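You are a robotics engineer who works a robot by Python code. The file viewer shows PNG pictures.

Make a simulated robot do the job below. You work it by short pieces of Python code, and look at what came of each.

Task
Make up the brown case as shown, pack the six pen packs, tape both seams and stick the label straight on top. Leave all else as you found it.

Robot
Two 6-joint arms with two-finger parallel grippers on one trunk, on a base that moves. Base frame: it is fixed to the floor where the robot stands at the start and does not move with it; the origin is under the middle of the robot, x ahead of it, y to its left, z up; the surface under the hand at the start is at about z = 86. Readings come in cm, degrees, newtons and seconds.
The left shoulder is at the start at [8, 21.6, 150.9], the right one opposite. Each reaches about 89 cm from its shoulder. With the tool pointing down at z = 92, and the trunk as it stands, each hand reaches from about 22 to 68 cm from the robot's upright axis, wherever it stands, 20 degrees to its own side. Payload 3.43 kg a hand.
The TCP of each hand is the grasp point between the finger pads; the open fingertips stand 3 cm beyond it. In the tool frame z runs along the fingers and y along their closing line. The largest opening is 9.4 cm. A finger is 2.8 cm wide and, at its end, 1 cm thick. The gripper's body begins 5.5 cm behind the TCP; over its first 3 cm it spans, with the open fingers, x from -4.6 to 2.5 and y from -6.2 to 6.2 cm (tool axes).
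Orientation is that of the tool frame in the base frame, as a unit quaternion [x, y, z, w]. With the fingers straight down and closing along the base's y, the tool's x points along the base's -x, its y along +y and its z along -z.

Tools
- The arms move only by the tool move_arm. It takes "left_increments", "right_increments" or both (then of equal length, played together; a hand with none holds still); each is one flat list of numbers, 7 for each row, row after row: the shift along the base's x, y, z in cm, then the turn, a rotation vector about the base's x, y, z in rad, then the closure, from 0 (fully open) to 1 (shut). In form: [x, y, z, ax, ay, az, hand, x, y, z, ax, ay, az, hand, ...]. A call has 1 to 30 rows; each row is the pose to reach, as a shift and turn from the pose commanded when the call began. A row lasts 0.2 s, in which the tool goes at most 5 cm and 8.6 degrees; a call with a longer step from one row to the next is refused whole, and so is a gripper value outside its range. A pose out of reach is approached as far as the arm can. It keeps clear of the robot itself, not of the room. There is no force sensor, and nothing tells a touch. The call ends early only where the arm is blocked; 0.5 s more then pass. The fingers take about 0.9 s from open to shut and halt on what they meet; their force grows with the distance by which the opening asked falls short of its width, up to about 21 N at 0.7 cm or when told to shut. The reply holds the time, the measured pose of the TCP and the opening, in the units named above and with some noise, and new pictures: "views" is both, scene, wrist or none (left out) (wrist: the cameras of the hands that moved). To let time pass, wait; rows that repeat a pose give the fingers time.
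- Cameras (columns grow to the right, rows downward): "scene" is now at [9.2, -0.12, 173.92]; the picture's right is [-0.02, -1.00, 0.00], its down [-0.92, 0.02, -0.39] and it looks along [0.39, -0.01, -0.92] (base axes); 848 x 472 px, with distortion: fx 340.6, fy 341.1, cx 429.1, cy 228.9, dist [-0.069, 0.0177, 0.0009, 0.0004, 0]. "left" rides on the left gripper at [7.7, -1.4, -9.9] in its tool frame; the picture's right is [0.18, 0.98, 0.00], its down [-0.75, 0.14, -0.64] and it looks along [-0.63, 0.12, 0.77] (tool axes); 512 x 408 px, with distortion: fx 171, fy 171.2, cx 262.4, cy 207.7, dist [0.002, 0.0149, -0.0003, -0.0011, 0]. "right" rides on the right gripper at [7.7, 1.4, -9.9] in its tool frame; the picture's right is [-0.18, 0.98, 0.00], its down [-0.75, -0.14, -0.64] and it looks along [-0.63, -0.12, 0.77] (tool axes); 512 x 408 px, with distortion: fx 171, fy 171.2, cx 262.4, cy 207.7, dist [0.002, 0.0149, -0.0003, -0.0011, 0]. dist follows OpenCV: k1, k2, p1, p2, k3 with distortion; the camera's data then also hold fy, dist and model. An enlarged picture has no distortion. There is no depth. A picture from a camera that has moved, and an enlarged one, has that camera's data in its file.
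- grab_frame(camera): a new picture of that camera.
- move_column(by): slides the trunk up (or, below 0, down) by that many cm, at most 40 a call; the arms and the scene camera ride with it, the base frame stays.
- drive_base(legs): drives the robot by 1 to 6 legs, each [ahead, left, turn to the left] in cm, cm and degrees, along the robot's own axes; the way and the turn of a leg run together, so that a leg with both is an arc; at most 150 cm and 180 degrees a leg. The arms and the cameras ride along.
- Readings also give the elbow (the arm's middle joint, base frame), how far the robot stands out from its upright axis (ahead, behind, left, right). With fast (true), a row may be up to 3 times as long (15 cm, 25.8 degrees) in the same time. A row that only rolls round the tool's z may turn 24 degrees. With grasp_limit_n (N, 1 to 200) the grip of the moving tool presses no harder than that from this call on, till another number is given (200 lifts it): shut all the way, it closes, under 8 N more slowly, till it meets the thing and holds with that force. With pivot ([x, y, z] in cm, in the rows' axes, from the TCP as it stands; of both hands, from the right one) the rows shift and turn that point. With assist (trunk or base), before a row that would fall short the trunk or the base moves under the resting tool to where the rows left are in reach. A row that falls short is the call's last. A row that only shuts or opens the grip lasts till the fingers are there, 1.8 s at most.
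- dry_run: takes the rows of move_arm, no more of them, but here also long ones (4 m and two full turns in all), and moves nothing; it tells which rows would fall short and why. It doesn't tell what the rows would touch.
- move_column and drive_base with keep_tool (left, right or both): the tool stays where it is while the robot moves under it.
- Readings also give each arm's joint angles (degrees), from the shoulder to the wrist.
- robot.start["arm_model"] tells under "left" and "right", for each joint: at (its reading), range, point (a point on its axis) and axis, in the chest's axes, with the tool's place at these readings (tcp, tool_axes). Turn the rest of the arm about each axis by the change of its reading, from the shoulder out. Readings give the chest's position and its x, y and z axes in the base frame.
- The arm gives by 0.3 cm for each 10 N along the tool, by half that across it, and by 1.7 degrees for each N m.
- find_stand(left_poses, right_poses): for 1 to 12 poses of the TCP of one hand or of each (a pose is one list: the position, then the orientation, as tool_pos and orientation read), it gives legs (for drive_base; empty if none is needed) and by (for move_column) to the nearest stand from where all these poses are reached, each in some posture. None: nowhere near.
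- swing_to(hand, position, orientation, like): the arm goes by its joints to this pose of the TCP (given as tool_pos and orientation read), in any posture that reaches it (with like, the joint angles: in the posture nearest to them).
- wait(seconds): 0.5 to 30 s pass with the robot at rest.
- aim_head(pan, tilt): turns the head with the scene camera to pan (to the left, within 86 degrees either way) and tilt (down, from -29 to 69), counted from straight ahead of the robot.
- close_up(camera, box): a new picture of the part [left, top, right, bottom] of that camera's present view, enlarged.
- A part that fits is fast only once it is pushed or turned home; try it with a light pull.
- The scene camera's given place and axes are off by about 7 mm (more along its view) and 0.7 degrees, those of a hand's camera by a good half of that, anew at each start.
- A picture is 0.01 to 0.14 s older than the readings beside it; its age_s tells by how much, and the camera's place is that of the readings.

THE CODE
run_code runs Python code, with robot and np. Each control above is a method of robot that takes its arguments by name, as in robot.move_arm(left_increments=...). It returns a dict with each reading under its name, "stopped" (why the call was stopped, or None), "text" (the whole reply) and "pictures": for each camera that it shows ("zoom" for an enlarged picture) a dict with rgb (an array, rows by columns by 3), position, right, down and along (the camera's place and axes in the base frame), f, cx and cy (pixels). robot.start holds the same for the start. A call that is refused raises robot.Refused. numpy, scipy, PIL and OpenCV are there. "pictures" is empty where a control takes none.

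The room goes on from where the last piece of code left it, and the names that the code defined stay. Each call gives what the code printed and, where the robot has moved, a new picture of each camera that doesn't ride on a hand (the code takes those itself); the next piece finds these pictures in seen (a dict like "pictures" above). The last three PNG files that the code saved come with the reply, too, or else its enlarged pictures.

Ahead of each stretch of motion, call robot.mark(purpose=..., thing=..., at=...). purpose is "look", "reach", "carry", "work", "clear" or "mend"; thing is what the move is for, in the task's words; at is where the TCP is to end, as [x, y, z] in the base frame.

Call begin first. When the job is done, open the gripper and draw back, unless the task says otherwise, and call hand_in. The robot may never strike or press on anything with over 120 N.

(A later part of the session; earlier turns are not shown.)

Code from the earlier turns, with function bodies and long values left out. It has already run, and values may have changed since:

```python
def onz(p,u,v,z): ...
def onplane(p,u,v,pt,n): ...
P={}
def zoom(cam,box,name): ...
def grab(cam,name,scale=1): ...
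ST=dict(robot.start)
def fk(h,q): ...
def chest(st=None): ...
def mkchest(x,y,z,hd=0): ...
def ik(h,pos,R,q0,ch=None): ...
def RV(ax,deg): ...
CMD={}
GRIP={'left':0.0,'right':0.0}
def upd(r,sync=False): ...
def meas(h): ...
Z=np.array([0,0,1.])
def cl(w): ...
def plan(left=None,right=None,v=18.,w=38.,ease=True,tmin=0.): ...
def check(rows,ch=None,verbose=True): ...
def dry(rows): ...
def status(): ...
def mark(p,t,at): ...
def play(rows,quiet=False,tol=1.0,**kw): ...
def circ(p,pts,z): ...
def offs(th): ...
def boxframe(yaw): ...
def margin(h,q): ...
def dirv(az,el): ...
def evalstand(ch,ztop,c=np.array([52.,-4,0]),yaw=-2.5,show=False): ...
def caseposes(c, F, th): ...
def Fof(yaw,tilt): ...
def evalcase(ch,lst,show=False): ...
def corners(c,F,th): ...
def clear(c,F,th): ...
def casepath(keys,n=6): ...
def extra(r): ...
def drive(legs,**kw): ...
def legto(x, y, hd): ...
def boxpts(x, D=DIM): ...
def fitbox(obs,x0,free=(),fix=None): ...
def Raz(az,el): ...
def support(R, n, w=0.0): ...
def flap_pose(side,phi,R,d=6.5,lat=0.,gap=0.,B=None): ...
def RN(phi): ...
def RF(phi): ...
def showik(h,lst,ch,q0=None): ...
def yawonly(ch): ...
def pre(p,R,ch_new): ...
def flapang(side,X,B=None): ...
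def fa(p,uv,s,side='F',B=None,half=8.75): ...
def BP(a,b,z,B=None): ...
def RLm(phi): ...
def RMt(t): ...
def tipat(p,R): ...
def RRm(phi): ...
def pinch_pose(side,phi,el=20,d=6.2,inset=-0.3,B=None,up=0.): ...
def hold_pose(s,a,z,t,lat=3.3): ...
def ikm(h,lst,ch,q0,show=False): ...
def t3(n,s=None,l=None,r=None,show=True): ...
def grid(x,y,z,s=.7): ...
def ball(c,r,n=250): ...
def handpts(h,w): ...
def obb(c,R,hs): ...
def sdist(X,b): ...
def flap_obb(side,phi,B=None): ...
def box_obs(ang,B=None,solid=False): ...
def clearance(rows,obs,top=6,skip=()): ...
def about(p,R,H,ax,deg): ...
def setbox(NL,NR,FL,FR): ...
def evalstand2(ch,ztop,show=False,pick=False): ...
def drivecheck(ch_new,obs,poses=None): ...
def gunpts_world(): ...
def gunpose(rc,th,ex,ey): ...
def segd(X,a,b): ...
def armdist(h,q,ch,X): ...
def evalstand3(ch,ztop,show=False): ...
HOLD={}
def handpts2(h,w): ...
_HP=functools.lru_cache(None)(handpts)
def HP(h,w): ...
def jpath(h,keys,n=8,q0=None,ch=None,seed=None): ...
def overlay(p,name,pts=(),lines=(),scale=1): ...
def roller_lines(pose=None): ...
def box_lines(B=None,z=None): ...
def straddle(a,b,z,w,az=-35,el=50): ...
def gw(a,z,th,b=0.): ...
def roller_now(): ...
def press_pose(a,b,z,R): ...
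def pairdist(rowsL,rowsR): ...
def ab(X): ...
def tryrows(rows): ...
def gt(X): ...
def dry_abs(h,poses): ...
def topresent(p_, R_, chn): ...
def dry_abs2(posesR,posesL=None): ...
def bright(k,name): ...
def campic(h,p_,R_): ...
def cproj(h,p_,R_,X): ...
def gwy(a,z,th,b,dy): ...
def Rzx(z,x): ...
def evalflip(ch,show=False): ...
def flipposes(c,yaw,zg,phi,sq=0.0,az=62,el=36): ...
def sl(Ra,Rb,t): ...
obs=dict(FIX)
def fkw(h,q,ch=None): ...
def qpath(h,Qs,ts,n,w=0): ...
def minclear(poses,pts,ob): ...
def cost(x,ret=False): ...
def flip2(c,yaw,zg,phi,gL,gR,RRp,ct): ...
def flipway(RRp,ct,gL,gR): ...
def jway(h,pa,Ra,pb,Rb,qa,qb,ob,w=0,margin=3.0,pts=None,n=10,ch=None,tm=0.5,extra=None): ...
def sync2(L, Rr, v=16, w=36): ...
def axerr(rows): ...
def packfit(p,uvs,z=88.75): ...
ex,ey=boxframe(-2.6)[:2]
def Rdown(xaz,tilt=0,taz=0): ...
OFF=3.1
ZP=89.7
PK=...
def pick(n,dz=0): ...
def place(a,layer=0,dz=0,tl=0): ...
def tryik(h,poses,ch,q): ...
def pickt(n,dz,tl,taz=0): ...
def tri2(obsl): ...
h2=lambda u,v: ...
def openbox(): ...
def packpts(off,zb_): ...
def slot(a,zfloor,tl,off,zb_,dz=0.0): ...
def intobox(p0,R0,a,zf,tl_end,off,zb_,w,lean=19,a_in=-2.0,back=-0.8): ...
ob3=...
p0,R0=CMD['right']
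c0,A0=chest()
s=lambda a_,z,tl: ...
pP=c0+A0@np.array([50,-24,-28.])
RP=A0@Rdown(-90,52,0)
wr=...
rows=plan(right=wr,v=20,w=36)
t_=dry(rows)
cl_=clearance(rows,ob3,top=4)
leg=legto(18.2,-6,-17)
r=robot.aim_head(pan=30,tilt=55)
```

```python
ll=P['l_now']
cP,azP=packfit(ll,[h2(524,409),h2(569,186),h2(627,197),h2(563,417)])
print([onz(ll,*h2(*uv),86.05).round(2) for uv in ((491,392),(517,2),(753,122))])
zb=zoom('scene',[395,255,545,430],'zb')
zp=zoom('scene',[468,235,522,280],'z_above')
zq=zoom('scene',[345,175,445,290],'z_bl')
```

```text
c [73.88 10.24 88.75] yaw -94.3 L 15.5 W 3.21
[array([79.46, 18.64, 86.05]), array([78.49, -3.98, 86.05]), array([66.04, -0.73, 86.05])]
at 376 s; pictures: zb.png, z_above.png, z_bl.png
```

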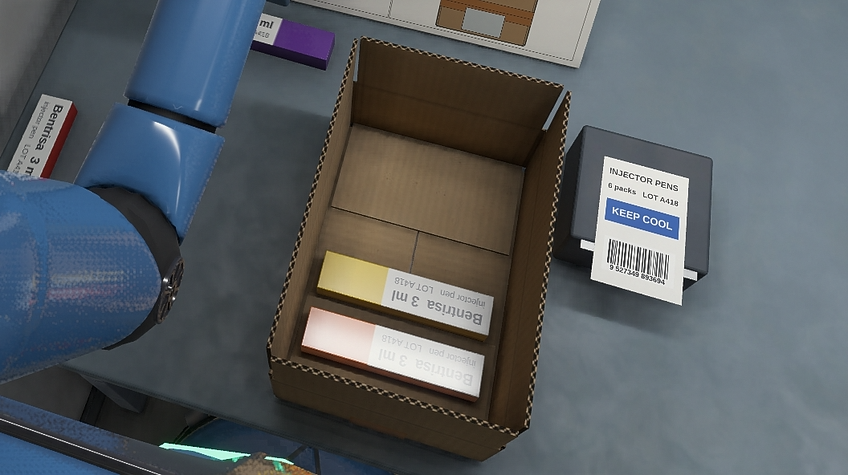

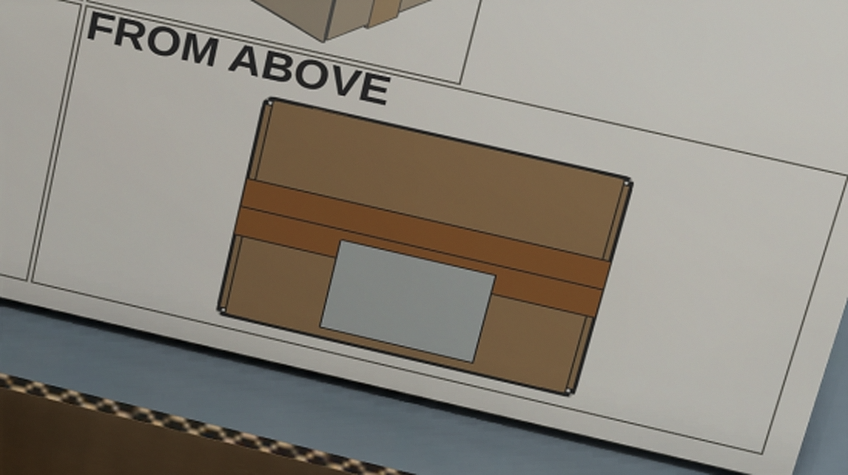

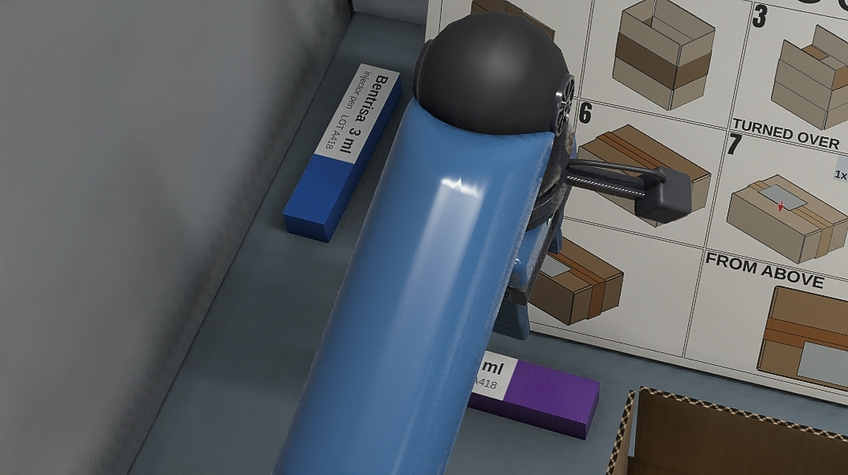

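```python
import cv2
H,_=cv2.findHomography(np.float32([(266,97),(634,179),(572,396),(218,313)]),np.float32([(-13.32,9.32),(13.32,9.32),(13.32,-9.32),(-13.32,-9.32)]))
print(cv2.perspectiveTransform(np.float32([[(340,239),(496,275),(473,363),(320,327)]]),H).round(2))
zb=P['zb']
for k,v in {'LF':(356,39),'LN':(269,350),'RF':(571,92),'RN':(527,428)}.items(): print(k,np.round(ab(onz(zb,*v,105.5)),2))
print([np.round(ab(onz(zb,*uv,89.1)),2) for uv in ((326,251),(493,296),(488,336),(318,285))])
packfit(P['z_bl'],[(283,214),(361,64),(400,72),(327,226)]); print([onz(P['z_bl'],*uv,88.75).round(2) for uv in ((548,361),(599,380),(589,414))])
print([onz(zb,*uv,88.75).round(2) for uv in ((42,95),(72,101))])
PK['purple']=((73.75,10.45),-94.25)
ob3={k:v for k,v in obs.items() if k not in('orange','yellow','purple')}
ob3['p1']=obb(BP(-7.6,0,88.15),np.c_[ex,ey,Z],np.array([1.7,7.8,1.35])); ob3['p2']=obb(BP(-2.55,0,87.8),np.c_[ex,ey,Z],np.array([1.7,7.8,1.35]))
u0=pick('purple')
wl=[(u0[0]+[0,-0.3,4.5],u0[1],5.4),u0+(5.4,0.6)]
rows=plan(left=wl,v=16,w=30); check(rows); t_=dry(rows); cl_=clearance(rows,ob3,top=3)
if 'fall short' not in t_['text']:
    play(rows); ll=grab('left','l_now',2)
```

```text
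[[[-5.79 -0.78]
  [ 5.75 -0.8 ]
  [ 5.78 -8.5 ]
  [-5.72 -8.48]]]
LF [ 12.26   9.01 105.5 ]
LN [-13.39   9.01 105.5 ]
RF [ 12.21  -9.43 105.5 ]
RN [-13.38  -9.22 105.5 ]
[array([-1.33,  7.86, 89.1 ]), array([-1.15, -7.7 , 89.1 ]), array([-4.6, -7.8, 89.1]), array([-4.44,  7.78, 89.1 ])]
c [90.56 26.46 88.75] yaw -3.9 L 15.67 W 3.45
[array([75.07,  6.52, 88.75]), array([74.4 ,  2.74, 88.75]), array([71.69,  2.85, 88.75])]
[array([60.47, 30.64, 88.75]), array([60.53, 27.37, 88.75])]
left rows 8 err 0.0 maxstep 5.0 
  min [  13.    8.    0.   77.   -0. -100.   84.] max [ 19.  10.   0.  99.   0. -88.  89.] end [ 19.  10.   0.  77.   0. -88.  84.]
every row is in reach
  clear ('left', 'finger', 'table') (0.7, 7)
  clear ('left', 'finger', 'poster') (0.8, 7)
  clear ('left', 'body', 'poster') (3.5, 7)
left [73.89 13.4  89.74] err [-0.09 -0.14  0.04] rot [-0.3  0.2 -0. ] w 5.42 q [19.0, 10.5, 0.0, 77.4, 0.3, -88.1, 83.8]
right [ 58.88 -43.69 121.95] err [0.01 0.   0.  ] rot [0. 0. 0.] w 0.03 q [5.0, -2.8, 0.0, 140.6, 3.7, -86.0, -93.4]
t 379.2 chest [18.2, -6.29, 149.99] stopped None
at 379 s; pictures: scene, l_now.png
```

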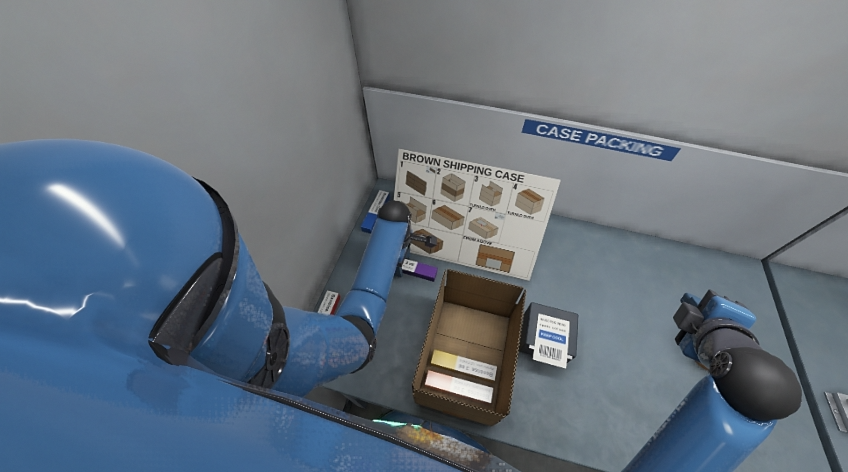

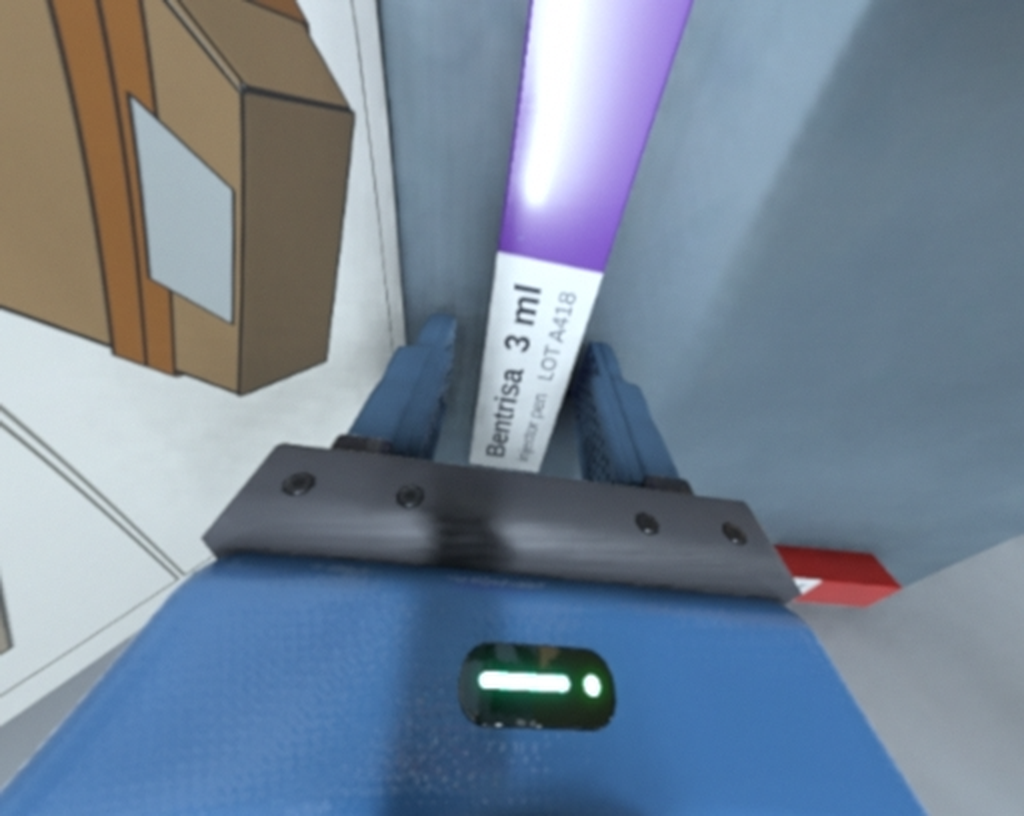

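```python
p0,R0=CMD['left']
play(plan(left=[(p0,R0,2.85,0.2)]),quiet=True); print(ST['left_grip_width'])
def armclear(h,rows,ob):
    # forearm and elbow against the flaps' top edges
    Xs=np.vstack([[BP(a,b,105.6) for a in np.linspace(-13.3,13.3,10)] for b in (-9.3,9.3)]+[[BP(a,b,105.3) for b in np.linspace(-9,9,8)] for a in (-13.3,13.3)])
    q=np.array(ST[h+'_joint angles']); m=99
    for r_ in rows[h]:
        q=ik(h,r_[0],r_[1],q,chest())[0]; m=min(m,np.min(armdist(h,q,chest(),Xs)))
    print('  arm to flap tops',round(m,1)); return m
if 3.1<ST['left_grip_width']<3.5:
    HOLD['left']={'pack':packpts(2.95,3.69)}
    wl=intobox(p0,R0,7.3,86.8,5,2.95,3.69,2.85,lean=21,a_in=5.5,back=-1.0)
    rows=plan(left=wl,v=18,w=35); check(rows); t_=dry(rows); cl_=clearance(rows,ob3,top=8); print(len(rows['left'])); armclear('left',rows,ob3)
```

```text
3.29
left rows 23 err 0.0 maxstep 9.3 
  min [ -28.   -9.    0.   80.  -14. -112.   83.] max [ 19.  10.   0. 138.   0. -88. 126.] end [-19.  -6.   0.  98.  -3. -88. 123.]
every row is in reach
  clear ('left', 'pack', 'table') (0.4, 0)
  clear ('left', 'cam', 'wR') (0.9, 22)
  clear ('left', 'finger', 'table') (1.1, 0)
  clear ('left', 'body', 'wF') (1.2, 20)
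  clear ('left', 'pack', 'wL') (1.2, 22)
  clear ('left', 'pack', 'wR') (1.2, 22)
  clear ('left', 'body', 'wL') (1.4, 16)
  clear ('left', 'wrist', 'wL') (2.0, 20)
23
  arm to flap tops 0.9
at 381 s; pictures: scene
```

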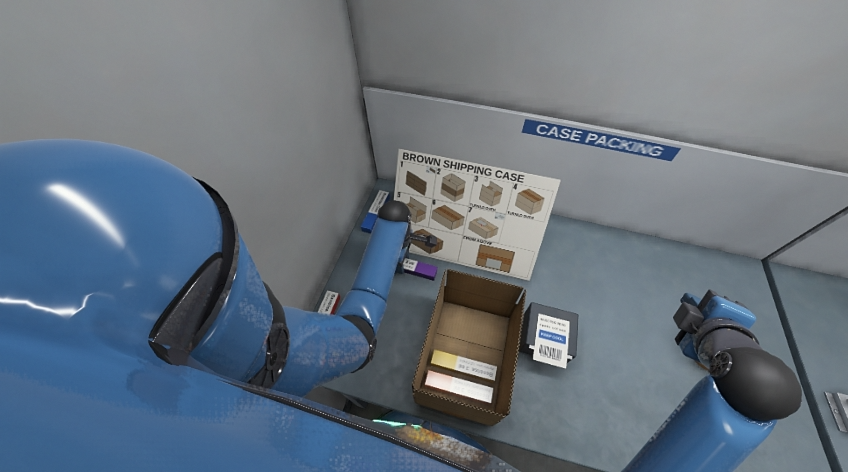

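```python
status()
print(len(rows) if not isinstance(rows,dict) else {k:len(v) for k,v in rows.items()})
for w_ in wl: print(np.round(w_[0],1), w_[2:] )
print(dry(rows)['text'][:400])
import inspect
```

```text
left [73.94 13.38 89.74] err [-0.04 -0.16  0.04] rot [-0.3  0.  -0.1] w 3.29 q [19.0, 10.6, 0.0, 77.3, 0.3, -88.1, 83.8]
right [ 58.89 -43.69 121.95] err [0.02 0.   0.  ] rot [ 0.   0.1 -0.2] w 0.03 q [5.0, -2.8, 0.0, 140.6, 3.7, -86.0, -93.4]
t 380.6 chest [18.21, -6.29, 149.99] stopped None
{'left': 23}
[73.6 13.5 92.7] (2.85,)
[ 73.   13.5 101.7] (2.85,)
[ 70.9  10.5 111.6] (2.85,)
[ 60.2  -3.5 111.9] (2.85,)
[ 56.8  -6.5 111.4] (2.85,)
[ 57.1  -6.5 106. ] (2.85,)
[58.8 -6.6 97.8] (2.85,)
[59.5 -6.6 92.1] (2.85,)
[59.6 -6.6 90.7] (2.85, 0.6)
every row is in reach
every row is in reach
at 381 s; pictures: scene
```

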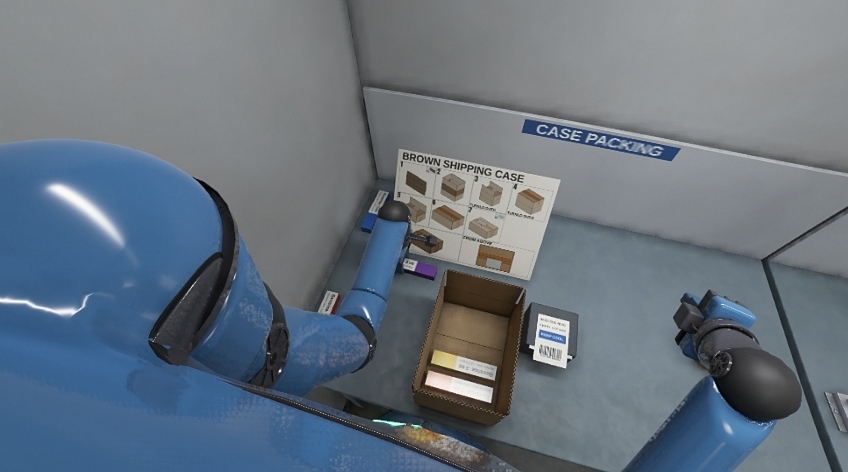

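```python
mark('carry','purple pen pack',wl[-1][0]); play(rows)
grab('left','l_purple_in',2)
zoom('scene',[400,260,560,430],'s_purple_in')
```

```text
left [59.71 -6.81 90.88] err [ 0.1  -0.19  0.21] rot [-0.1  0.1  0.2] w 3.29 q [-19.0, -6.0, 0.0, 98.5, -2.5, -88.3, 123.5]
right [ 58.9  -43.69 121.94] err [ 0.03  0.   -0.01] rot [ 0.   0.1 -0.2] w 0.03 q [5.0, -2.8, 0.0, 140.6, 3.7, -86.0, -93.4]
t 385.3 chest [18.23, -6.3, 149.99] stopped None
at 385 s; pictures: scene, l_purple_in.png, s_purple_in.png
```

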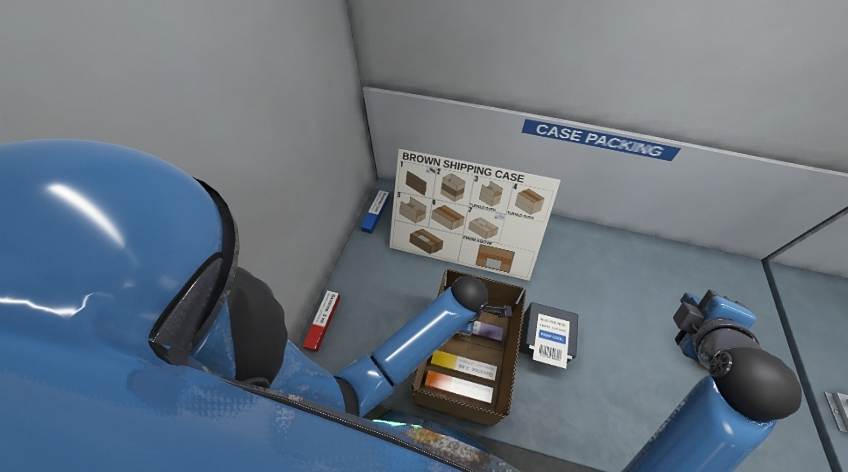

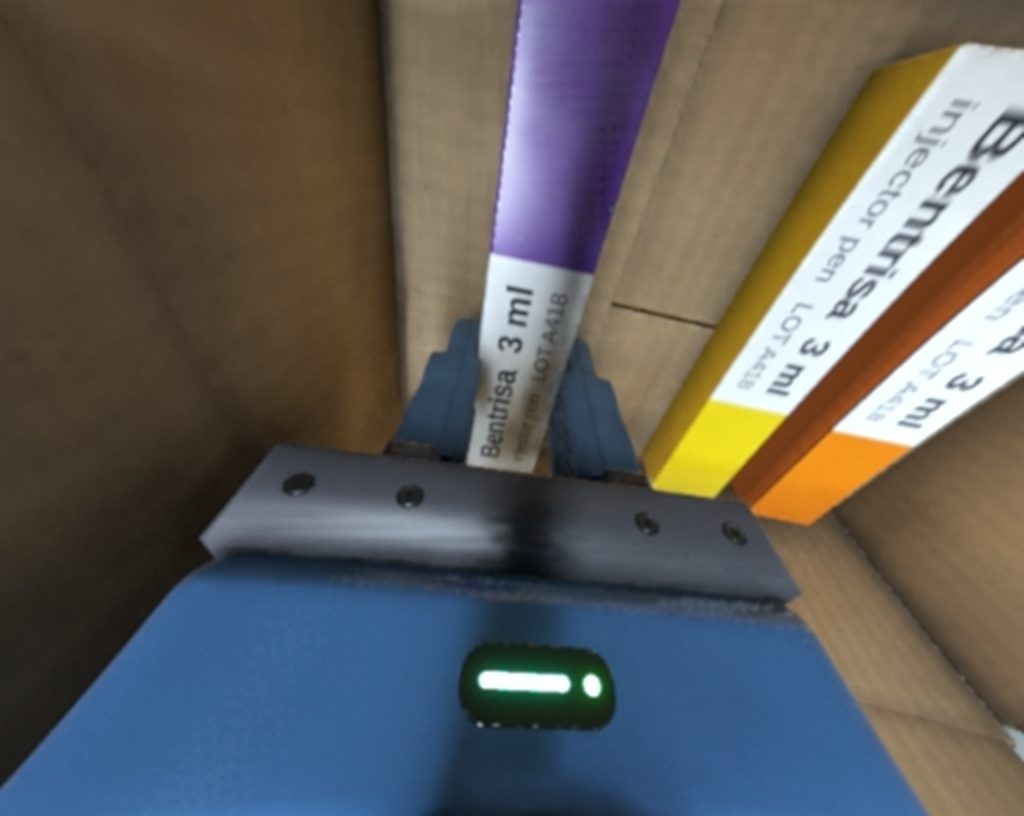

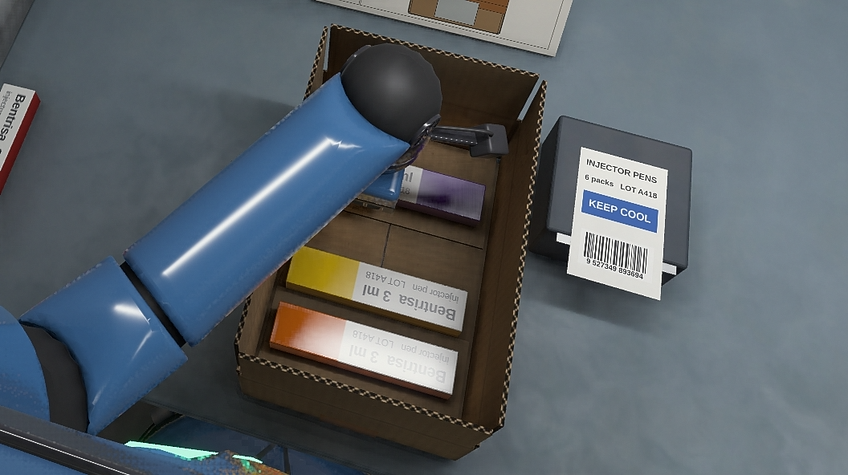

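```python
zoom('scene',[385,140,565,290],'s_poster2')
zoom('scene',[280,280,370,360],'s_red')
zoom('scene',[340,175,410,245],'s_blue')
print(PK,ZP,OFF); print(ob3.keys())
```

```text
{'orange': ((48.85, -31.0), -86.4), 'yellow': ((39.5, -30.3), -89.0), 'purple': ((73.75, 10.45), -94.25), 'red': ((53.0, 29.4), 175.6), 'blue': ((91.05, 26.9), 175.7)} 89.7 3.1
dict_keys(['table', 'printer', 'wall', 'back', 'poster', 'red', 'gun', 'label', 'wN', 'wF', 'wL', 'wR', 'p1', 'p2'])
at 385 s; pictures: s_poster2.png, s_red.png, s_blue.png
```

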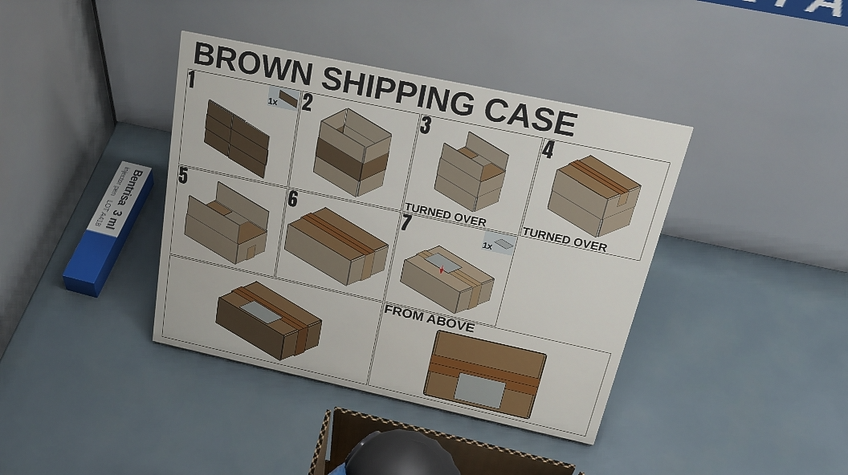

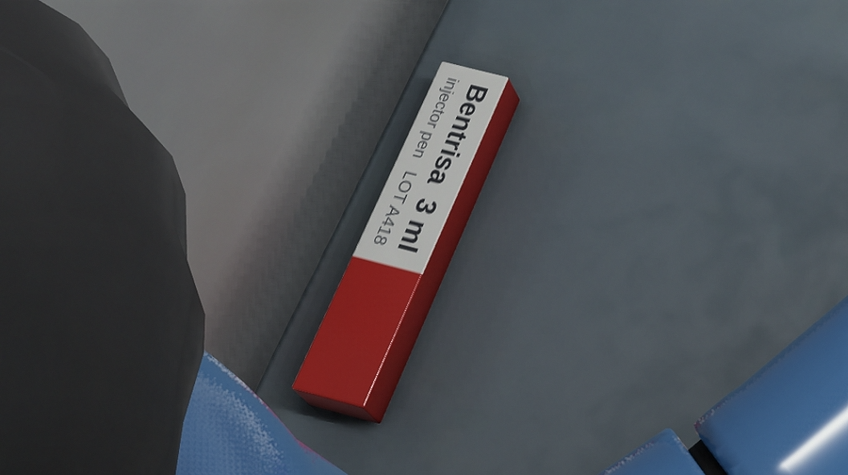

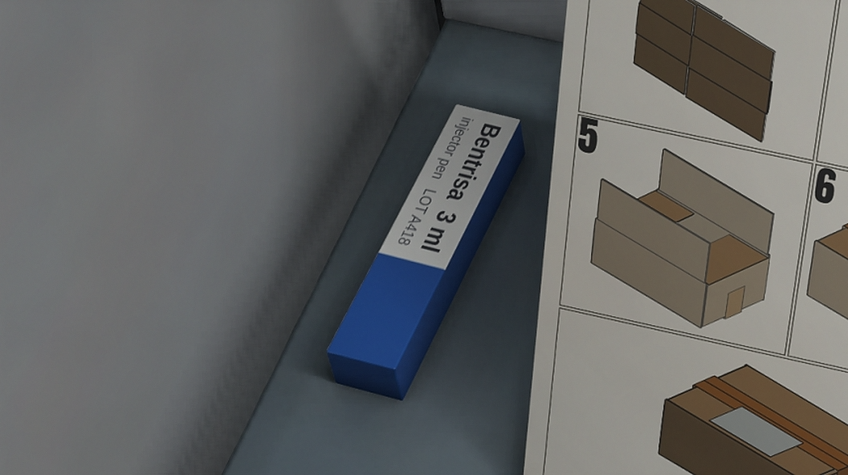

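```python
packfit(P['s_red'],[(292,389),(442,62),(509,78),(363,405)])
packfit(P['s_blue'],[(327,351),(456,104),(521,118),(395,369)])
print([onz(P['s_red'],*uv,86.05).round(1) for uv in ((448,5),(355,190),(260,390))])
print([onz(P['s_blue'],*uv,86.05).round(1) for uv in ((443,20),(320,280),(225,470),(560,42),(524,474))])
print({k:(np.round(v[0],1),np.round(v[2],1)) for k,v in ob3.items()})
print({k:(v.min(0).round(1),v.max(0).round(1)) for k,v in _HP('left',4.0).items()})
print({k:(v.min(0).round(1),v.max(0).round(1)) for k,v in _HP('left',6.0).items()})
```

```text
c [52.73 29.17 88.75] yaw -1.5 L 15.57 W 3.32
c [90.63 26.53 88.75] yaw -4.5 L 15.67 W 3.37
[array([64.5, 32.7, 86. ]), array([54.6, 33.2, 86.1]), array([45.1, 33.5, 86. ])]
[array([106.1,  31.1,  86. ]), array([88.6, 31.6, 86. ]), array([77.4, 32.2, 86. ]), array([106. ,  24.7,  86.1]), array([80.2, 18.9, 86. ])]
{'table': (array([ 70.3, -32. ,  83.5]), array([35.3, 64. ,  2.6])), 'printer': (array([ 62.3, -28.4,  89.7]), array([5.7, 6.1, 3.7])), 'wall': (array([ 50.,  45., 100.]), array([150.,   9., 100.])), 'back': (array([115.5, -30. , 100. ]), array([ 10., 150.,  60.])), 'poster': (array([85.7, -3.1, 99.6]), array([ 0.3, 21.3, 15.7])), 'red': (array([52.5, 28.4, 87.4]), array([7.9, 1.8, 1.4])), 'gun': (array([ 67.2, -70.6,  89.3]), array([5.5, 5.5, 3.2])), 'label': (array([ 58.6, -28.2,  93.6]), array([5.5, 4.2, 0.1])), 'wN': (array([39.4, -8.7, 95.6]), array([0.2, 9.3, 9.5])), 'wF': (array([65.6, -9.8, 95.6]), array([0.2, 9.3, 9.5])), 'wL': (array([52.9, -0.1, 95.8]), array([13.3,  0.2,  9.7])), 'wR': (array([ 52.1, -18.4,  95.8]), array([13.3,  0.2,  9.7])), 'p1': (array([44.9, -8.9, 88.2]), array([1.7, 7.8, 1.4])), 'p2': (array([50. , -9.1, 87.8]), array([1.7, 7.8, 1.4]))}
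{'finger': (array([-1.4, -3.5, -5.5]), array([1.4, 3.5, 3. ])), 'body': (array([ -4.6,  -5.3, -12.5]), array([ 2.7,  5.3, -5.5])), 'cam': (array([  3.,  -4., -14.]), array([11.1,  0.9, -8.5])), 'wrist': (array([ -5.2,  -5.2, -25.7]), array([  5.2,   5.2, -10.5]))}
{'finger': (array([-1.4, -4.5, -5.5]), array([1.4, 4.5, 3. ])), 'body': (array([ -4.6,  -5.3, -12.5]), array([ 2.7,  5.3, -5.5])), 'cam': (array([  3.,  -4., -14.]), array([11.1,  0.9, -8.5])), 'wrist': (array([ -5.2,  -5.2, -25.7]), array([  5.2,   5.2, -10.5]))}
at 385 s; pictures: none, as the robot has not moved
```

```python
HOLD.pop('left',None)
ob3['p3']=obb(BP(7.3,0,88.15),np.c_[ex,ey,Z],np.array([1.7,7.8,1.35]))
PK['red']=((52.95,29.3),177.5)
def outof(a,lean=20,a_out=5.0,w=4.2,z0=90.8):
    s=lambda a_,z,tl:slot(a_,z,tl,2.95,3.69)
    return [s(a*0.95,z0-3.7+2.5,5)+(w,),s((a_out+a)/2,94,5)+(w,),s(a_out-0.3,101,lean*0.55)+(w,),s(a_out,105.9,lean)+(w,)]
pr,Rr=pick('red')
Rr=RV([1,0,0],5)@Rr
print(pr,Rr.round(2))
wl=outof(7.3)+[((58.5,4,110.2),RV([0,1,0],-20)@Rdown(-115),4.6),((56.5,20,105.5),RV([1,0,0],4)@RV([0,1,0],-11)@Rdown(-165),5.2),(pr-Rr[:,2]*7.5,Rr,5.4)]
G0=GRIP['left']; GRIP['left']=cl(4.2)
rows=plan(left=wl,v=22,w=42); print(len(rows['left']),dry(rows)['text'][:300]); clearance(rows,{k:v for k,v in ob3.items() if k!='p3'}); armclear('left',rows,ob3)
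GRIP['left']=G0
q=np.array(ST['left_joint angles'])
for r_ in rows['left']:
    q=ik('left',r_[0],r_[1],q,chest())[0]
print(q.round(0)); print(ST.keys())
```

```text
[56.05 29.16 89.7 ] [[-1.    0.04  0.  ]
 [ 0.04  1.    0.09]
 [ 0.    0.09 -1.  ]]
left hand would fall short: row 14, 15, 16, 17, 18, 19, 20 (row 14: the arm would meet the robot's body; short by 0.8 cm and 2.0 degrees; another posture of the arm reaches the last pose; with assist the robot looks for a place from which the rows are in reach)
19 left hand would fall short: row 14, 15, 16, 17, 18, 19, 20 (row 14: the arm would meet the robot's body; short by 0.8 cm and 2.0 degrees; another posture of the arm reaches the last pose; with assist the robot looks for a place from which the rows are in reach)
  clear ('left', 'finger', 'wL') (0.7, 7)
  clear ('left', 'cam', 'wR') (0.9, 1)
  clear ('left', 'body', 'wF') (1.3, 0)
  clear ('left', 'body', 'wL') (1.4, 0)
  clear ('left', 'finger', 'table') (1.9, 0)
  clear ('left', 'wrist', 'wL') (2.0, 0)
  arm to flap tops 1.5
[  49.  -12.    0.  115.   -4. -101.  -35.]
dict_keys(['stopped', 'text', 'time_s', 'left_tool_pos', 'left_orientation', 'left_grip_width', 'left_joint angles', 'left_elbow', 'right_tool_pos', 'right_orientation', 'right_grip_width', 'right_joint angles', 'right_elbow', 'trunk travel left (down, up)', 'robot x, y, heading', 'stands out', 'chest position', 'chest axes', 'head pan, tilt', 'pictures', 'arm_model', "left joints allow a turn about the tool's z of", "right joints allow a turn about the tool's z of", 'right hand out of reach, approached as far as the arm can'])
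at 385 s; pictures: scene
```

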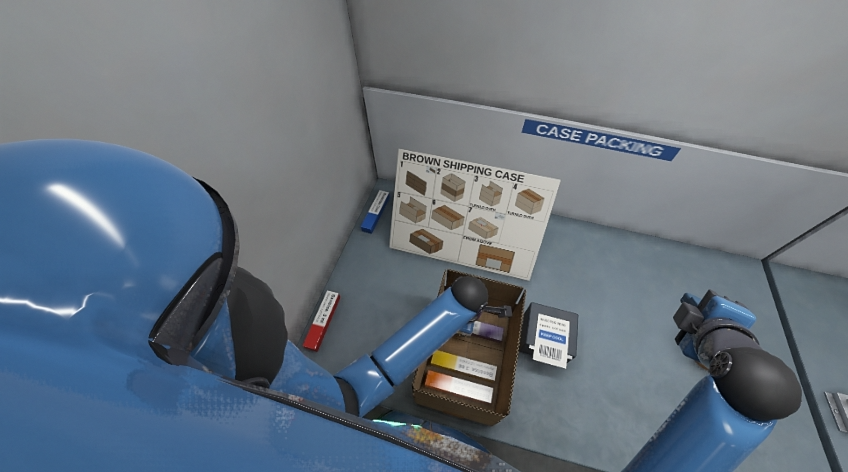

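```python
q=np.array(ST['left_joint angles'])
for i,r_ in enumerate(rows['left']):
    q=ik('left',r_[0],r_[1],q,chest())[0]; print(i+1,r_[0].round(1),q.round(0),(fk('left',q)[2]@chest()[1].T+chest()[0])[3].round(1))
q=ik('left',pr,Rr,q,chest())[0]; print(q.round(0))
print(ST['trunk travel left (down, up)'])
```

```text
1 [59.5 -6.6 91.7] [-19.  -7.   0. 100.  -3. -90. 123.] [ 31.8  12.2 113.6]
2 [59.  -6.6 94.6] [-19.  -7.   0. 106.  -3. -95. 123.] [ 31.5  12.4 113.6]
3 [58.2 -6.6 98.7] [ -20.   -8.    0.  114.   -3. -102.  124.] [ 31.2  12.7 113.6]
4 [ 57.2  -6.5 102.7] [ -23.   -9.    0.  123.   -6. -106.  126.] [ 30.6  13.3 113.6]
5 [ 56.5  -6.5 106.8] [ -26.  -10.    0.  131.  -10. -109.  127.] [ 30.2  13.8 113.7]
6 [ 56.6  -5.5 110. ] [ -28.  -11.    0.  137.  -14. -110.  123.] [ 29.7  14.4 113.7]
7 [ 57.3  -1.8 110.1] [ -20.  -14.    0.  140.  -12. -108.  109.] [ 27.9  15.2 114. ]
8 [ 58.1   1.9 110.1] [ -11.  -17.    0.  142.   -9. -107.   93.] [ 26.2  15.1 114.2]
9 [ 58.4   5.  109.9] [  -3.  -18.    0.  142.   -7. -106.   79.] [ 24.9  14.6 114.4]
10 [ 58.1   7.5 109.2] [   4.  -19.    0.  142.   -4. -105.   65.] [ 23.8  13.9 114.6]
11 [ 57.8   9.9 108.5] [  11.  -20.    0.  142.   -2. -105.   52.] [ 23.2  13.  114.7]
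12 [ 57.4  12.4 107.7] [  17.  -21.    0.  141.   -1. -105.   38.] [ 22.9  11.9 114.8]
13 [ 57.1  14.9 107. ] [  23.  -21.    0.  140.   -0. -105.   24.] [ 23.   10.9 114.8]
14 [ 56.8  17.3 106.3] [  29.  -20.    0.  138.   -0. -105.   11.] [ 23.4  10.1 114.7]
15 [ 56.5  19.8 105.6] [  35.  -20.    0.  136.   -0. -105.   -2.] [ 24.    9.4 114.6]
16 [ 56.4  22.7 102.9] [  41.  -17.    0.  130.   -1. -104.  -15.] [ 25.5   9.1 114.3]
17 [56.2 25.7 99.9] [  45.  -15.    0.  123.   -2. -103.  -26.] [ 27.3   9.3 114. ]
18 [56.1 27.8 97.9] [  48.  -12.    0.  117.   -4. -101.  -33.] [ 28.6   9.8 113.8]
19 [56.  28.5 97.2] [  49.  -12.    0.  115.   -4. -101.  -35.] [ 29.1  10.  113.8]
[ 50. -11.   0. 101.  -4. -87. -35.]
[-83.1, 0.9]
at 385 s; pictures: none, as the robot has not moved
```

```python
print(ST['stands out'])
G0=GRIP['left']; GRIP['left']=cl(4.2)
wl=outof(7.3,lean=17,a_out=6.2)[:-1]+[slot(6.5,106.3,17,2.95,3.69)+(4.2,),((62,3,110.4),RV([0,1,0],-18)@Rdown(-110),4.6),((61.5,20,103.5),RV([1,0,0],4)@RV([0,1,0],-7)@Rdown(-160),5.2),(pr-Rr[:,2]*7.0+[0.5,0,0],Rr,5.4),(pr,Rr,5.4)]
rows=plan(left=wl,v=22,w=42); print(len(rows['left']),dry(rows)['text'][:300]); clearance(rows,{k:v for k,v in ob3.items() if k!='p3'}); armclear('left',rows,ob3)
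GRIP['left']=G0
q=np.array(ST['left_joint angles'])
for i,r_ in enumerate(rows['left']):
    q=ik('left',r_[0],r_[1],q,chest())[0]; print(i+1,r_[0].round(1),q.round(0),(fk('left',q)[2]@chest()[1].T+chest()[0])[3].round(1))
```

```text
[53.0, 39.3, 37.9, 36.5]
every row is in reach
20 every row is in reach
  clear ('left', 'finger', 'red') (-0.1, 19)
  clear ('left', 'finger', 'table') (0.4, 19)
  clear ('left', 'cam', 'wR') (0.9, 1)
  clear ('left', 'finger', 'wL') (1.1, 6)
  clear ('left', 'body', 'wF') (1.3, 0)
  clear ('left', 'body', 'wL') (1.4, 0)
  arm to flap tops 1.5
1 [59.5 -6.6 91.7] [-19.  -7.   0. 101.  -3. -90. 123.] [ 31.8  12.2 113.6]
2 [59.2 -6.6 94.8] [-19.  -7.   0. 107.  -3. -95. 123.] [ 31.6  12.4 113.6]
3 [58.9 -6.6 99.1] [ -20.   -7.    0.  114.   -3. -102.  123.] [ 31.7  12.4 113.6]
4 [ 58.2  -6.6 103.3] [ -22.   -7.    0.  122.   -5. -108.  124.] [ 31.5  12.5 113.6]
5 [ 58.   -6.5 107.6] [ -24.   -7.    0.  130.   -9. -112.  124.] [ 31.6  12.5 113.6]
6 [ 58.6  -5.2 110.3] [ -23.   -7.    0.  135.  -11. -113.  119.] [ 31.4  12.6 113.6]
7 [ 60.3  -1.2 110.4] [ -14.   -9.    0.  136.   -9. -112.  104.] [ 30.5  13.  113.6]
8 [ 61.9   2.8 110.4] [  -4.  -10.    0.  137.   -7. -110.   89.] [ 29.9  12.8 113.7]
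9 [ 61.9   5.5 109.4] [   2.  -11.    0.  136.   -4. -110.   76.] [ 29.1  12.8 113.7]
10 [ 61.8   8.2 108.3] [   8.  -12.    0.  135.   -2. -109.   62.] [ 28.6  12.5 113.8]
11 [ 61.8  10.8 107.2] [  14.  -12.    0.  133.   -1. -109.   49.] [ 28.4  12.2 113.8]
12 [ 61.7  13.5 106.1] [  19.  -12.    0.  131.   -1. -109.   36.] [ 28.5  11.8 113.8]
13 [ 61.6  16.2 105.1] [  24.  -11.    0.  129.   -1. -108.   23.] [ 28.8  11.5 113.7]
14 [ 61.5  18.8 104. ] [  29.  -10.    0.  126.   -2. -108.   11.] [ 29.3  11.3 113.7]
15 [ 60.5  21.7 102.2] [  35.  -11.    0.  123.   -2. -106.   -3.] [ 29.2  11.  113.7]
16 [58.8 24.6 99.8] [  41.  -11.    0.  120.   -3. -104.  -17.] [ 29.   10.6 113.7]
17 [57.1 27.6 97.5] [  47.  -11.    0.  115.   -4. -101.  -30.] [ 29.2  10.3 113.7]
18 [56.3 28.8 93.8] [ 49. -11.   0. 109.  -4. -95. -35.] [ 29.2  10.1 113.7]
19 [56.1 29.1 90.7] [ 50. -11.   0. 103.  -4. -89. -35.] [ 29.3  10.1 113.7]
20 [56.  29.2 89.7] [ 50. -11.   0. 101.  -4. -87. -35.] [ 29.4  10.1 113.7]
at 385 s; pictures: scene
```

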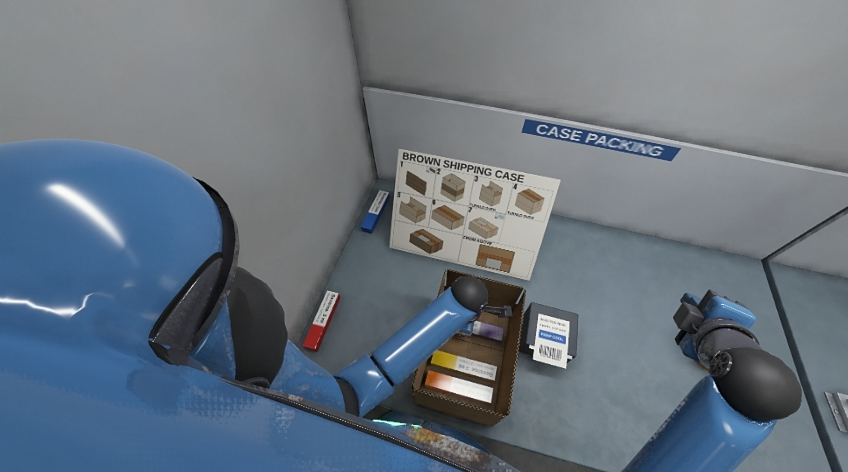

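```python
mark('clear','purple pen pack',CMD['left'][0])
play({'left':[(CMD['left'][0],CMD['left'][1],cl(4.2))]},quiet=True)
mark('reach','red pen pack',pr)
rows=plan(left=wl[:-1],v=22,w=42); play(rows)
grab('left','l_red',2); zoom('scene',[400,260,560,430],'s_3packs')
```

```text
left [56.76 28.26 96.74] err [ 0.21 -0.29  0.07] rot [-0.1  0.1  0.1] w 5.67 q [47.6, -10.9, 0.0, 113.7, -4.3, -100.5, -33.8]
right [ 58.87 -43.69 121.95] err [0. 0. 0.] rot [-0.1  0.1 -0. ] w 0.03 q [5.0, -2.8, 0.0, 140.6, 3.7, -86.0, -93.4]
t 390.4 chest [18.19, -6.29, 149.99] stopped None
at 390 s; pictures: scene, l_red.png, s_3packs.png
```

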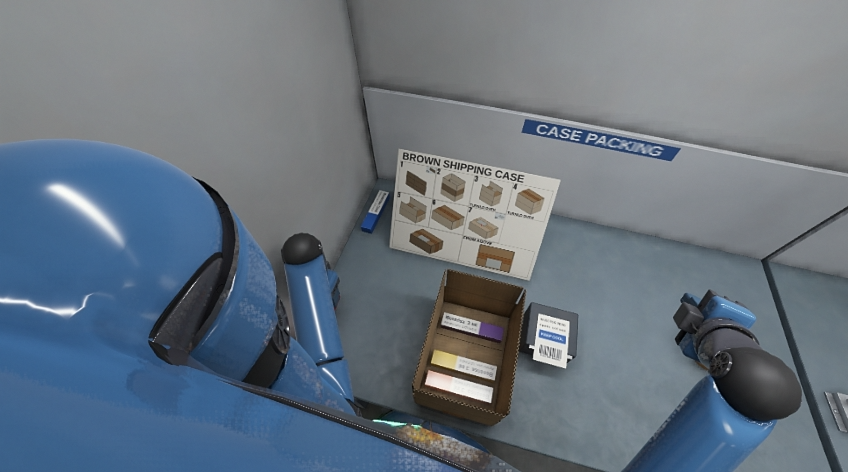

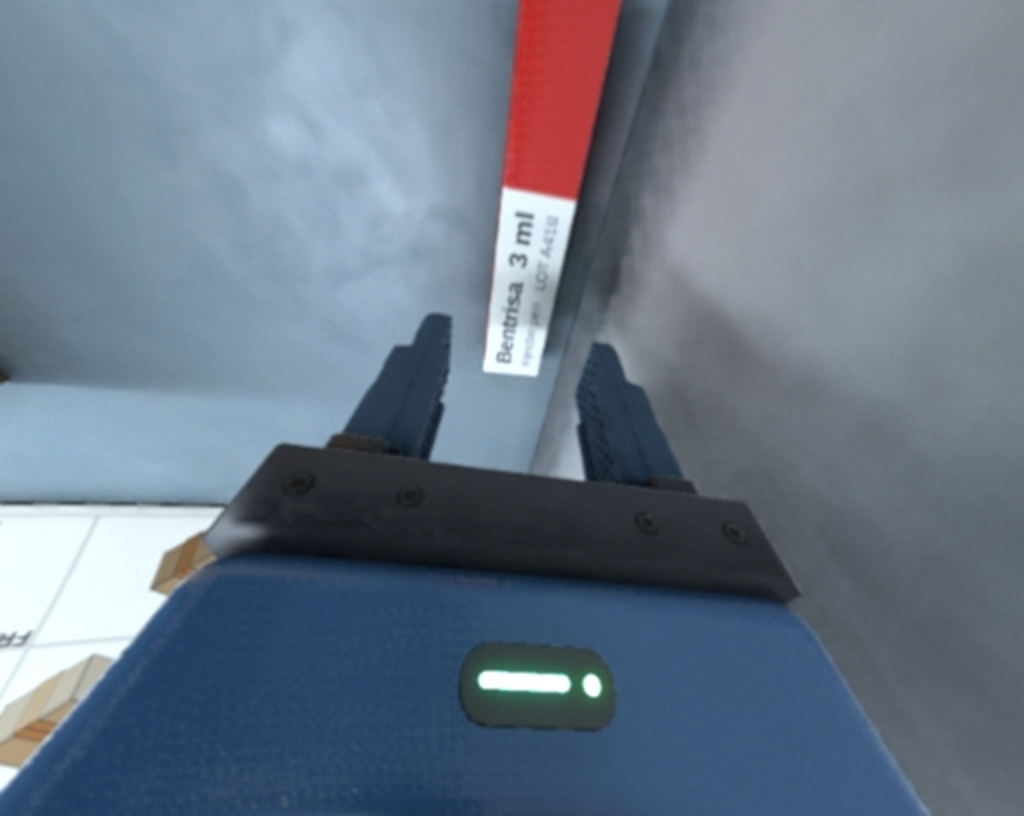

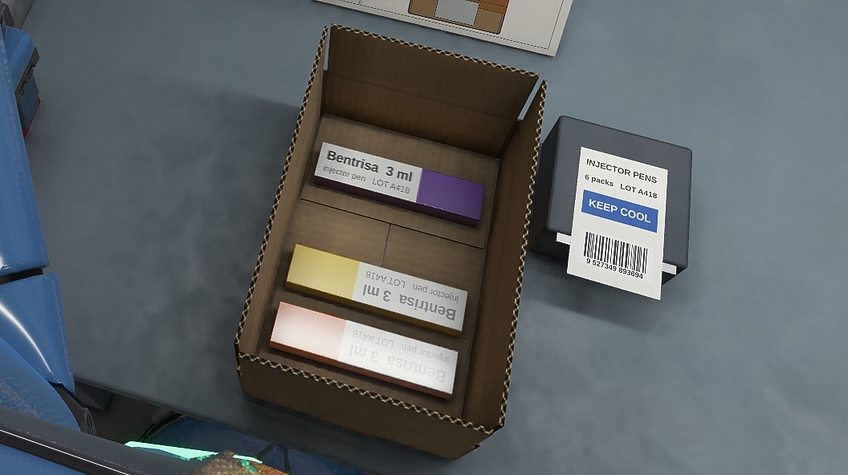

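```python
p=P['l_red']
for uv in ((483,371),(536,377),(503,186),(576,199),(521,0),(622,0)): print(onz(p,*h2(*uv),88.75).round(2))
for uv in ((530,470),(580,300),(668,0)): print('edge',onz(p,*h2(*uv),86.05).round(2))
p=P['s_3packs']
for n,uvs,z in (('purple',[(314,175),(480,219),(485,186),(322,142)],89.5),('yellow',[(286,282),(462,331),(468,292),(296,244)],89.12),('orange',[(270,342),(452,394),(459,352),(280,302)],89.5)):
    c,y=packfit(p,uvs,z); print(n,ab(c))
for uv,z in (((331,24),105.3),((541,77),105.3),((239,352),105.3),((494,431),105.3)): print(onz(p,*uv,z).round(2),ab(onz(p,*uv,z)))
```

```text
[60.57 27.06 88.75]
[60.72 30.39 88.75]
[51.01 27.32 88.75]
[51.05 30.63 88.75]
[45.94 27.43 88.75]
[45.43 30.82 88.75]
edge [72.66 32.11 86.05]
edge [56.56 32.8  86.05]
edge [44.63 33.29 86.05]
c [59.32 -9.58 89.5 ] yaw -92.6 L 15.68 W 3.25
purple [ 6.83 -0.02 89.5 ]
c [49.55 -9.12 89.12] yaw -92.2 L 15.64 W 3.35
yellow [-2.95 -0.01 89.12]
c [44.41 -8.85 89.5 ] yaw -91.9 L 15.61 W 3.31
orange [-8.1   0.03 89.5 ]
[ 65.61  -1.14 105.3 ] [ 12.72   8.7  105.3 ]
[ 64.63 -18.78 105.3 ] [ 12.55  -8.97 105.3 ]
[ 39.22   0.13 105.3 ] [-13.69   8.77 105.3 ]
[ 38.34 -17.42 105.3 ] [-13.78  -8.81 105.3 ]
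at 390 s; pictures: none, as the robot has not moved
```

```python
PK['red']=((52.9,29.15),178.5)
pr,Rr=pick('red'); Rr=RV([1,0,0],3)@Rr
mark('reach','red pen pack',pr)
rows=plan(left=[(pr+[0,-0.1,3],Rr,5.4),(pr,Rr,5.4)],v=14); clearance(rows,{k:v for k,v in ob3.items() if k!='red'},3); play(rows,quiet=True)
play({'left':[(pr,Rr,cl(2.85))]})
grab('left','l_red2',2)
```

```text
clear ('left', 'finger', 'table') (0.5, 4)
  clear ('left', 'body', 'wall') (1.8, 4)
  clear ('left', 'finger', 'wall') (2.5, 3)
left [55.92 28.87 89.77] err [-0.08 -0.2   0.07] rot [-0.  -0.   0.1] w 3.33 q [50.4, -10.9, 0.0, 101.4, -2.4, -88.9, -34.7]
right [ 58.87 -43.69 121.95] err [0. 0. 0.] rot [-0.1  0.1 -0. ] w 0.03 q [5.0, -2.9, 0.0, 140.6, 3.7, -86.0, -93.4]
t 393.6 chest [18.19, -6.29, 149.99] stopped None
at 394 s; pictures: scene, l_red2.png
```

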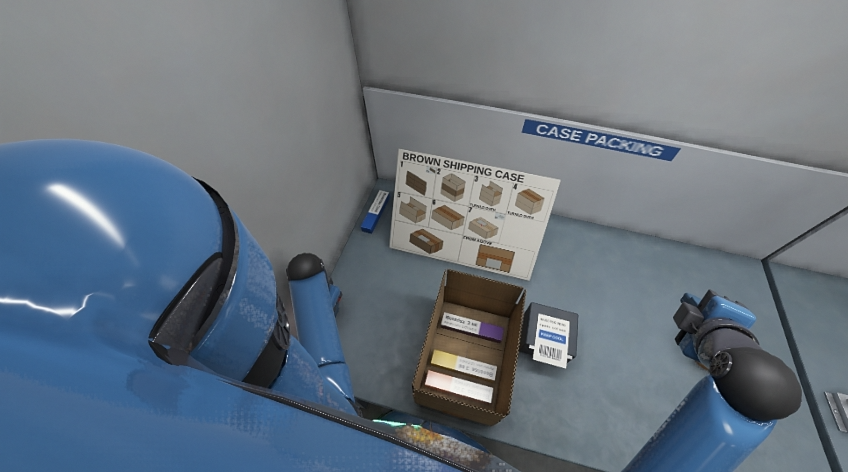

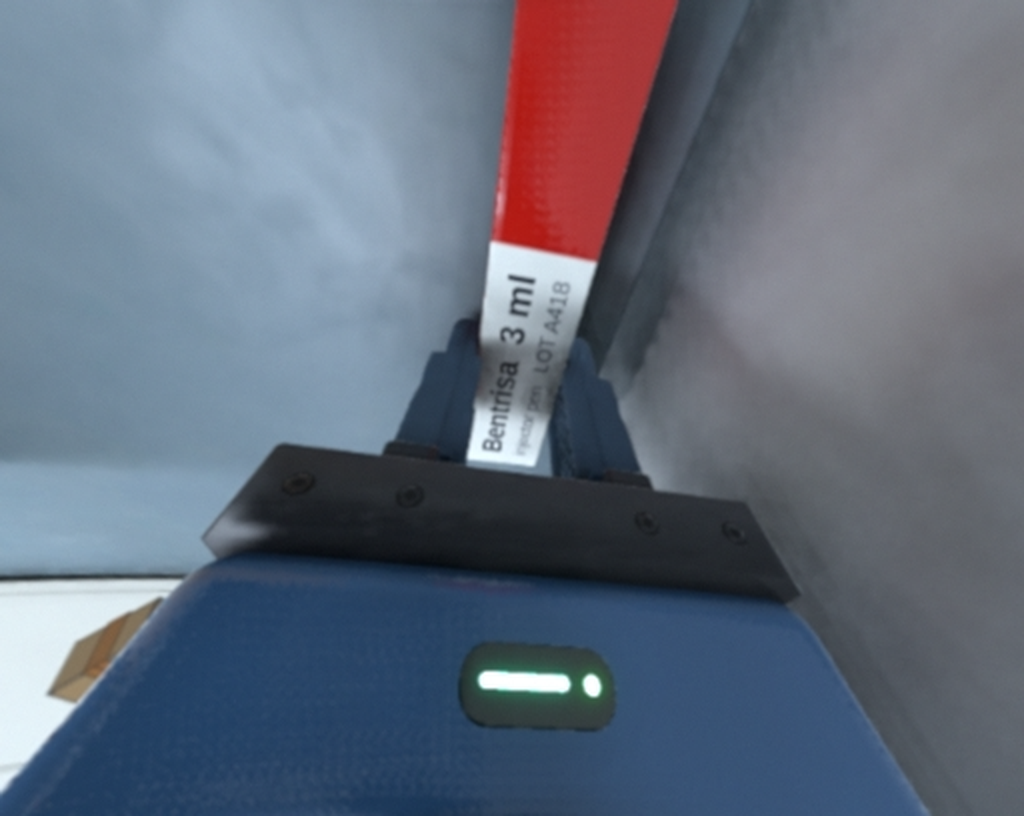

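```python
def intool(name,uvs,pose,zt):
    p_,R_=pose; o=[]
    for uv in uvs:
        X=onplane(P[name],*h2(*uv),p_+R_[:,2]*zt,R_[:,2]); o.append(R_.T@(X-p_))
    return np.array(o)
m=meas('left')
print(intool('l_red2',[(492,240),(598,262),(468,462),(533,467)],m[:2],1.02).round(2))
pp=P['l_purple_in']
# purple, by the camera's own place in the tool frame
def intool2(uvs,zt):
    return intool('l_red2',uvs,m[:2],zt)
print(intool2([(491,254),(594,273)],0.99).round(2))
```

```text
[[ 4.84 -1.94  1.02]
 [ 4.83  1.34  1.02]
 [-4.96 -1.89  1.02]
 [-4.73  1.23  1.02]]
[[ 4.46 -1.92  0.99]
 [ 4.51  1.31  0.99]]
at 394 s; pictures: none, as the robot has not moved
```

```python
HOLD['left']={'pack':packpts(3.3,3.7)}
ob3.pop('red',None)
s=lambda a_,z,tl:slot(a_,z,tl,3.3,3.7)
w=2.85
wl=[(pr+[0.3,-0.3,3],Rr,w),((59.5,24,100),RV([1,0,0],3)@RV([0,1,0],-3)@Rdown(-170),w),((62.5,16,109),RV([0,1,0],-14)@Rdown(-140),w),((62.5,9,111.8),RV([0,1,0],-20)@Rdown(-120),w),((60.5,-3,111.9),s(5,107.3,21)[1],w),
    s(5,107.3,21)+(w,),s(4.3,102,12)+(w,),s(3,94,2)+(w,),s(2.5,90,0)+(w,),s(2.45,87.6,0)+(w,0.3),s(2.45,86.47,0)+(w,0.5)]
rows=plan(left=wl,v=21,w=42); print(len(rows['left']),dry(rows)['text'][:300]); clearance(rows,ob3,8); armclear('left',rows,ob3)
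```

```text
every row is in reach
25 every row is in reach
  clear ('left', 'pack', 'table') (0.3, 0)
  clear ('left', 'finger', 'p3') (0.6, 20)
  clear ('left', 'pack', 'wL') (0.6, 10)
  clear ('left', 'finger', 'p2') (0.8, 24)
  clear ('left', 'finger', 'table') (1.1, 0)
  clear ('left', 'body', 'wL') (1.1, 24)
  clear ('left', 'cam', 'wR') (1.2, 19)
  clear ('left', 'pack', 'wR') (1.2, 24)
  arm to flap tops 0.5
at 394 s; pictures: scene
```

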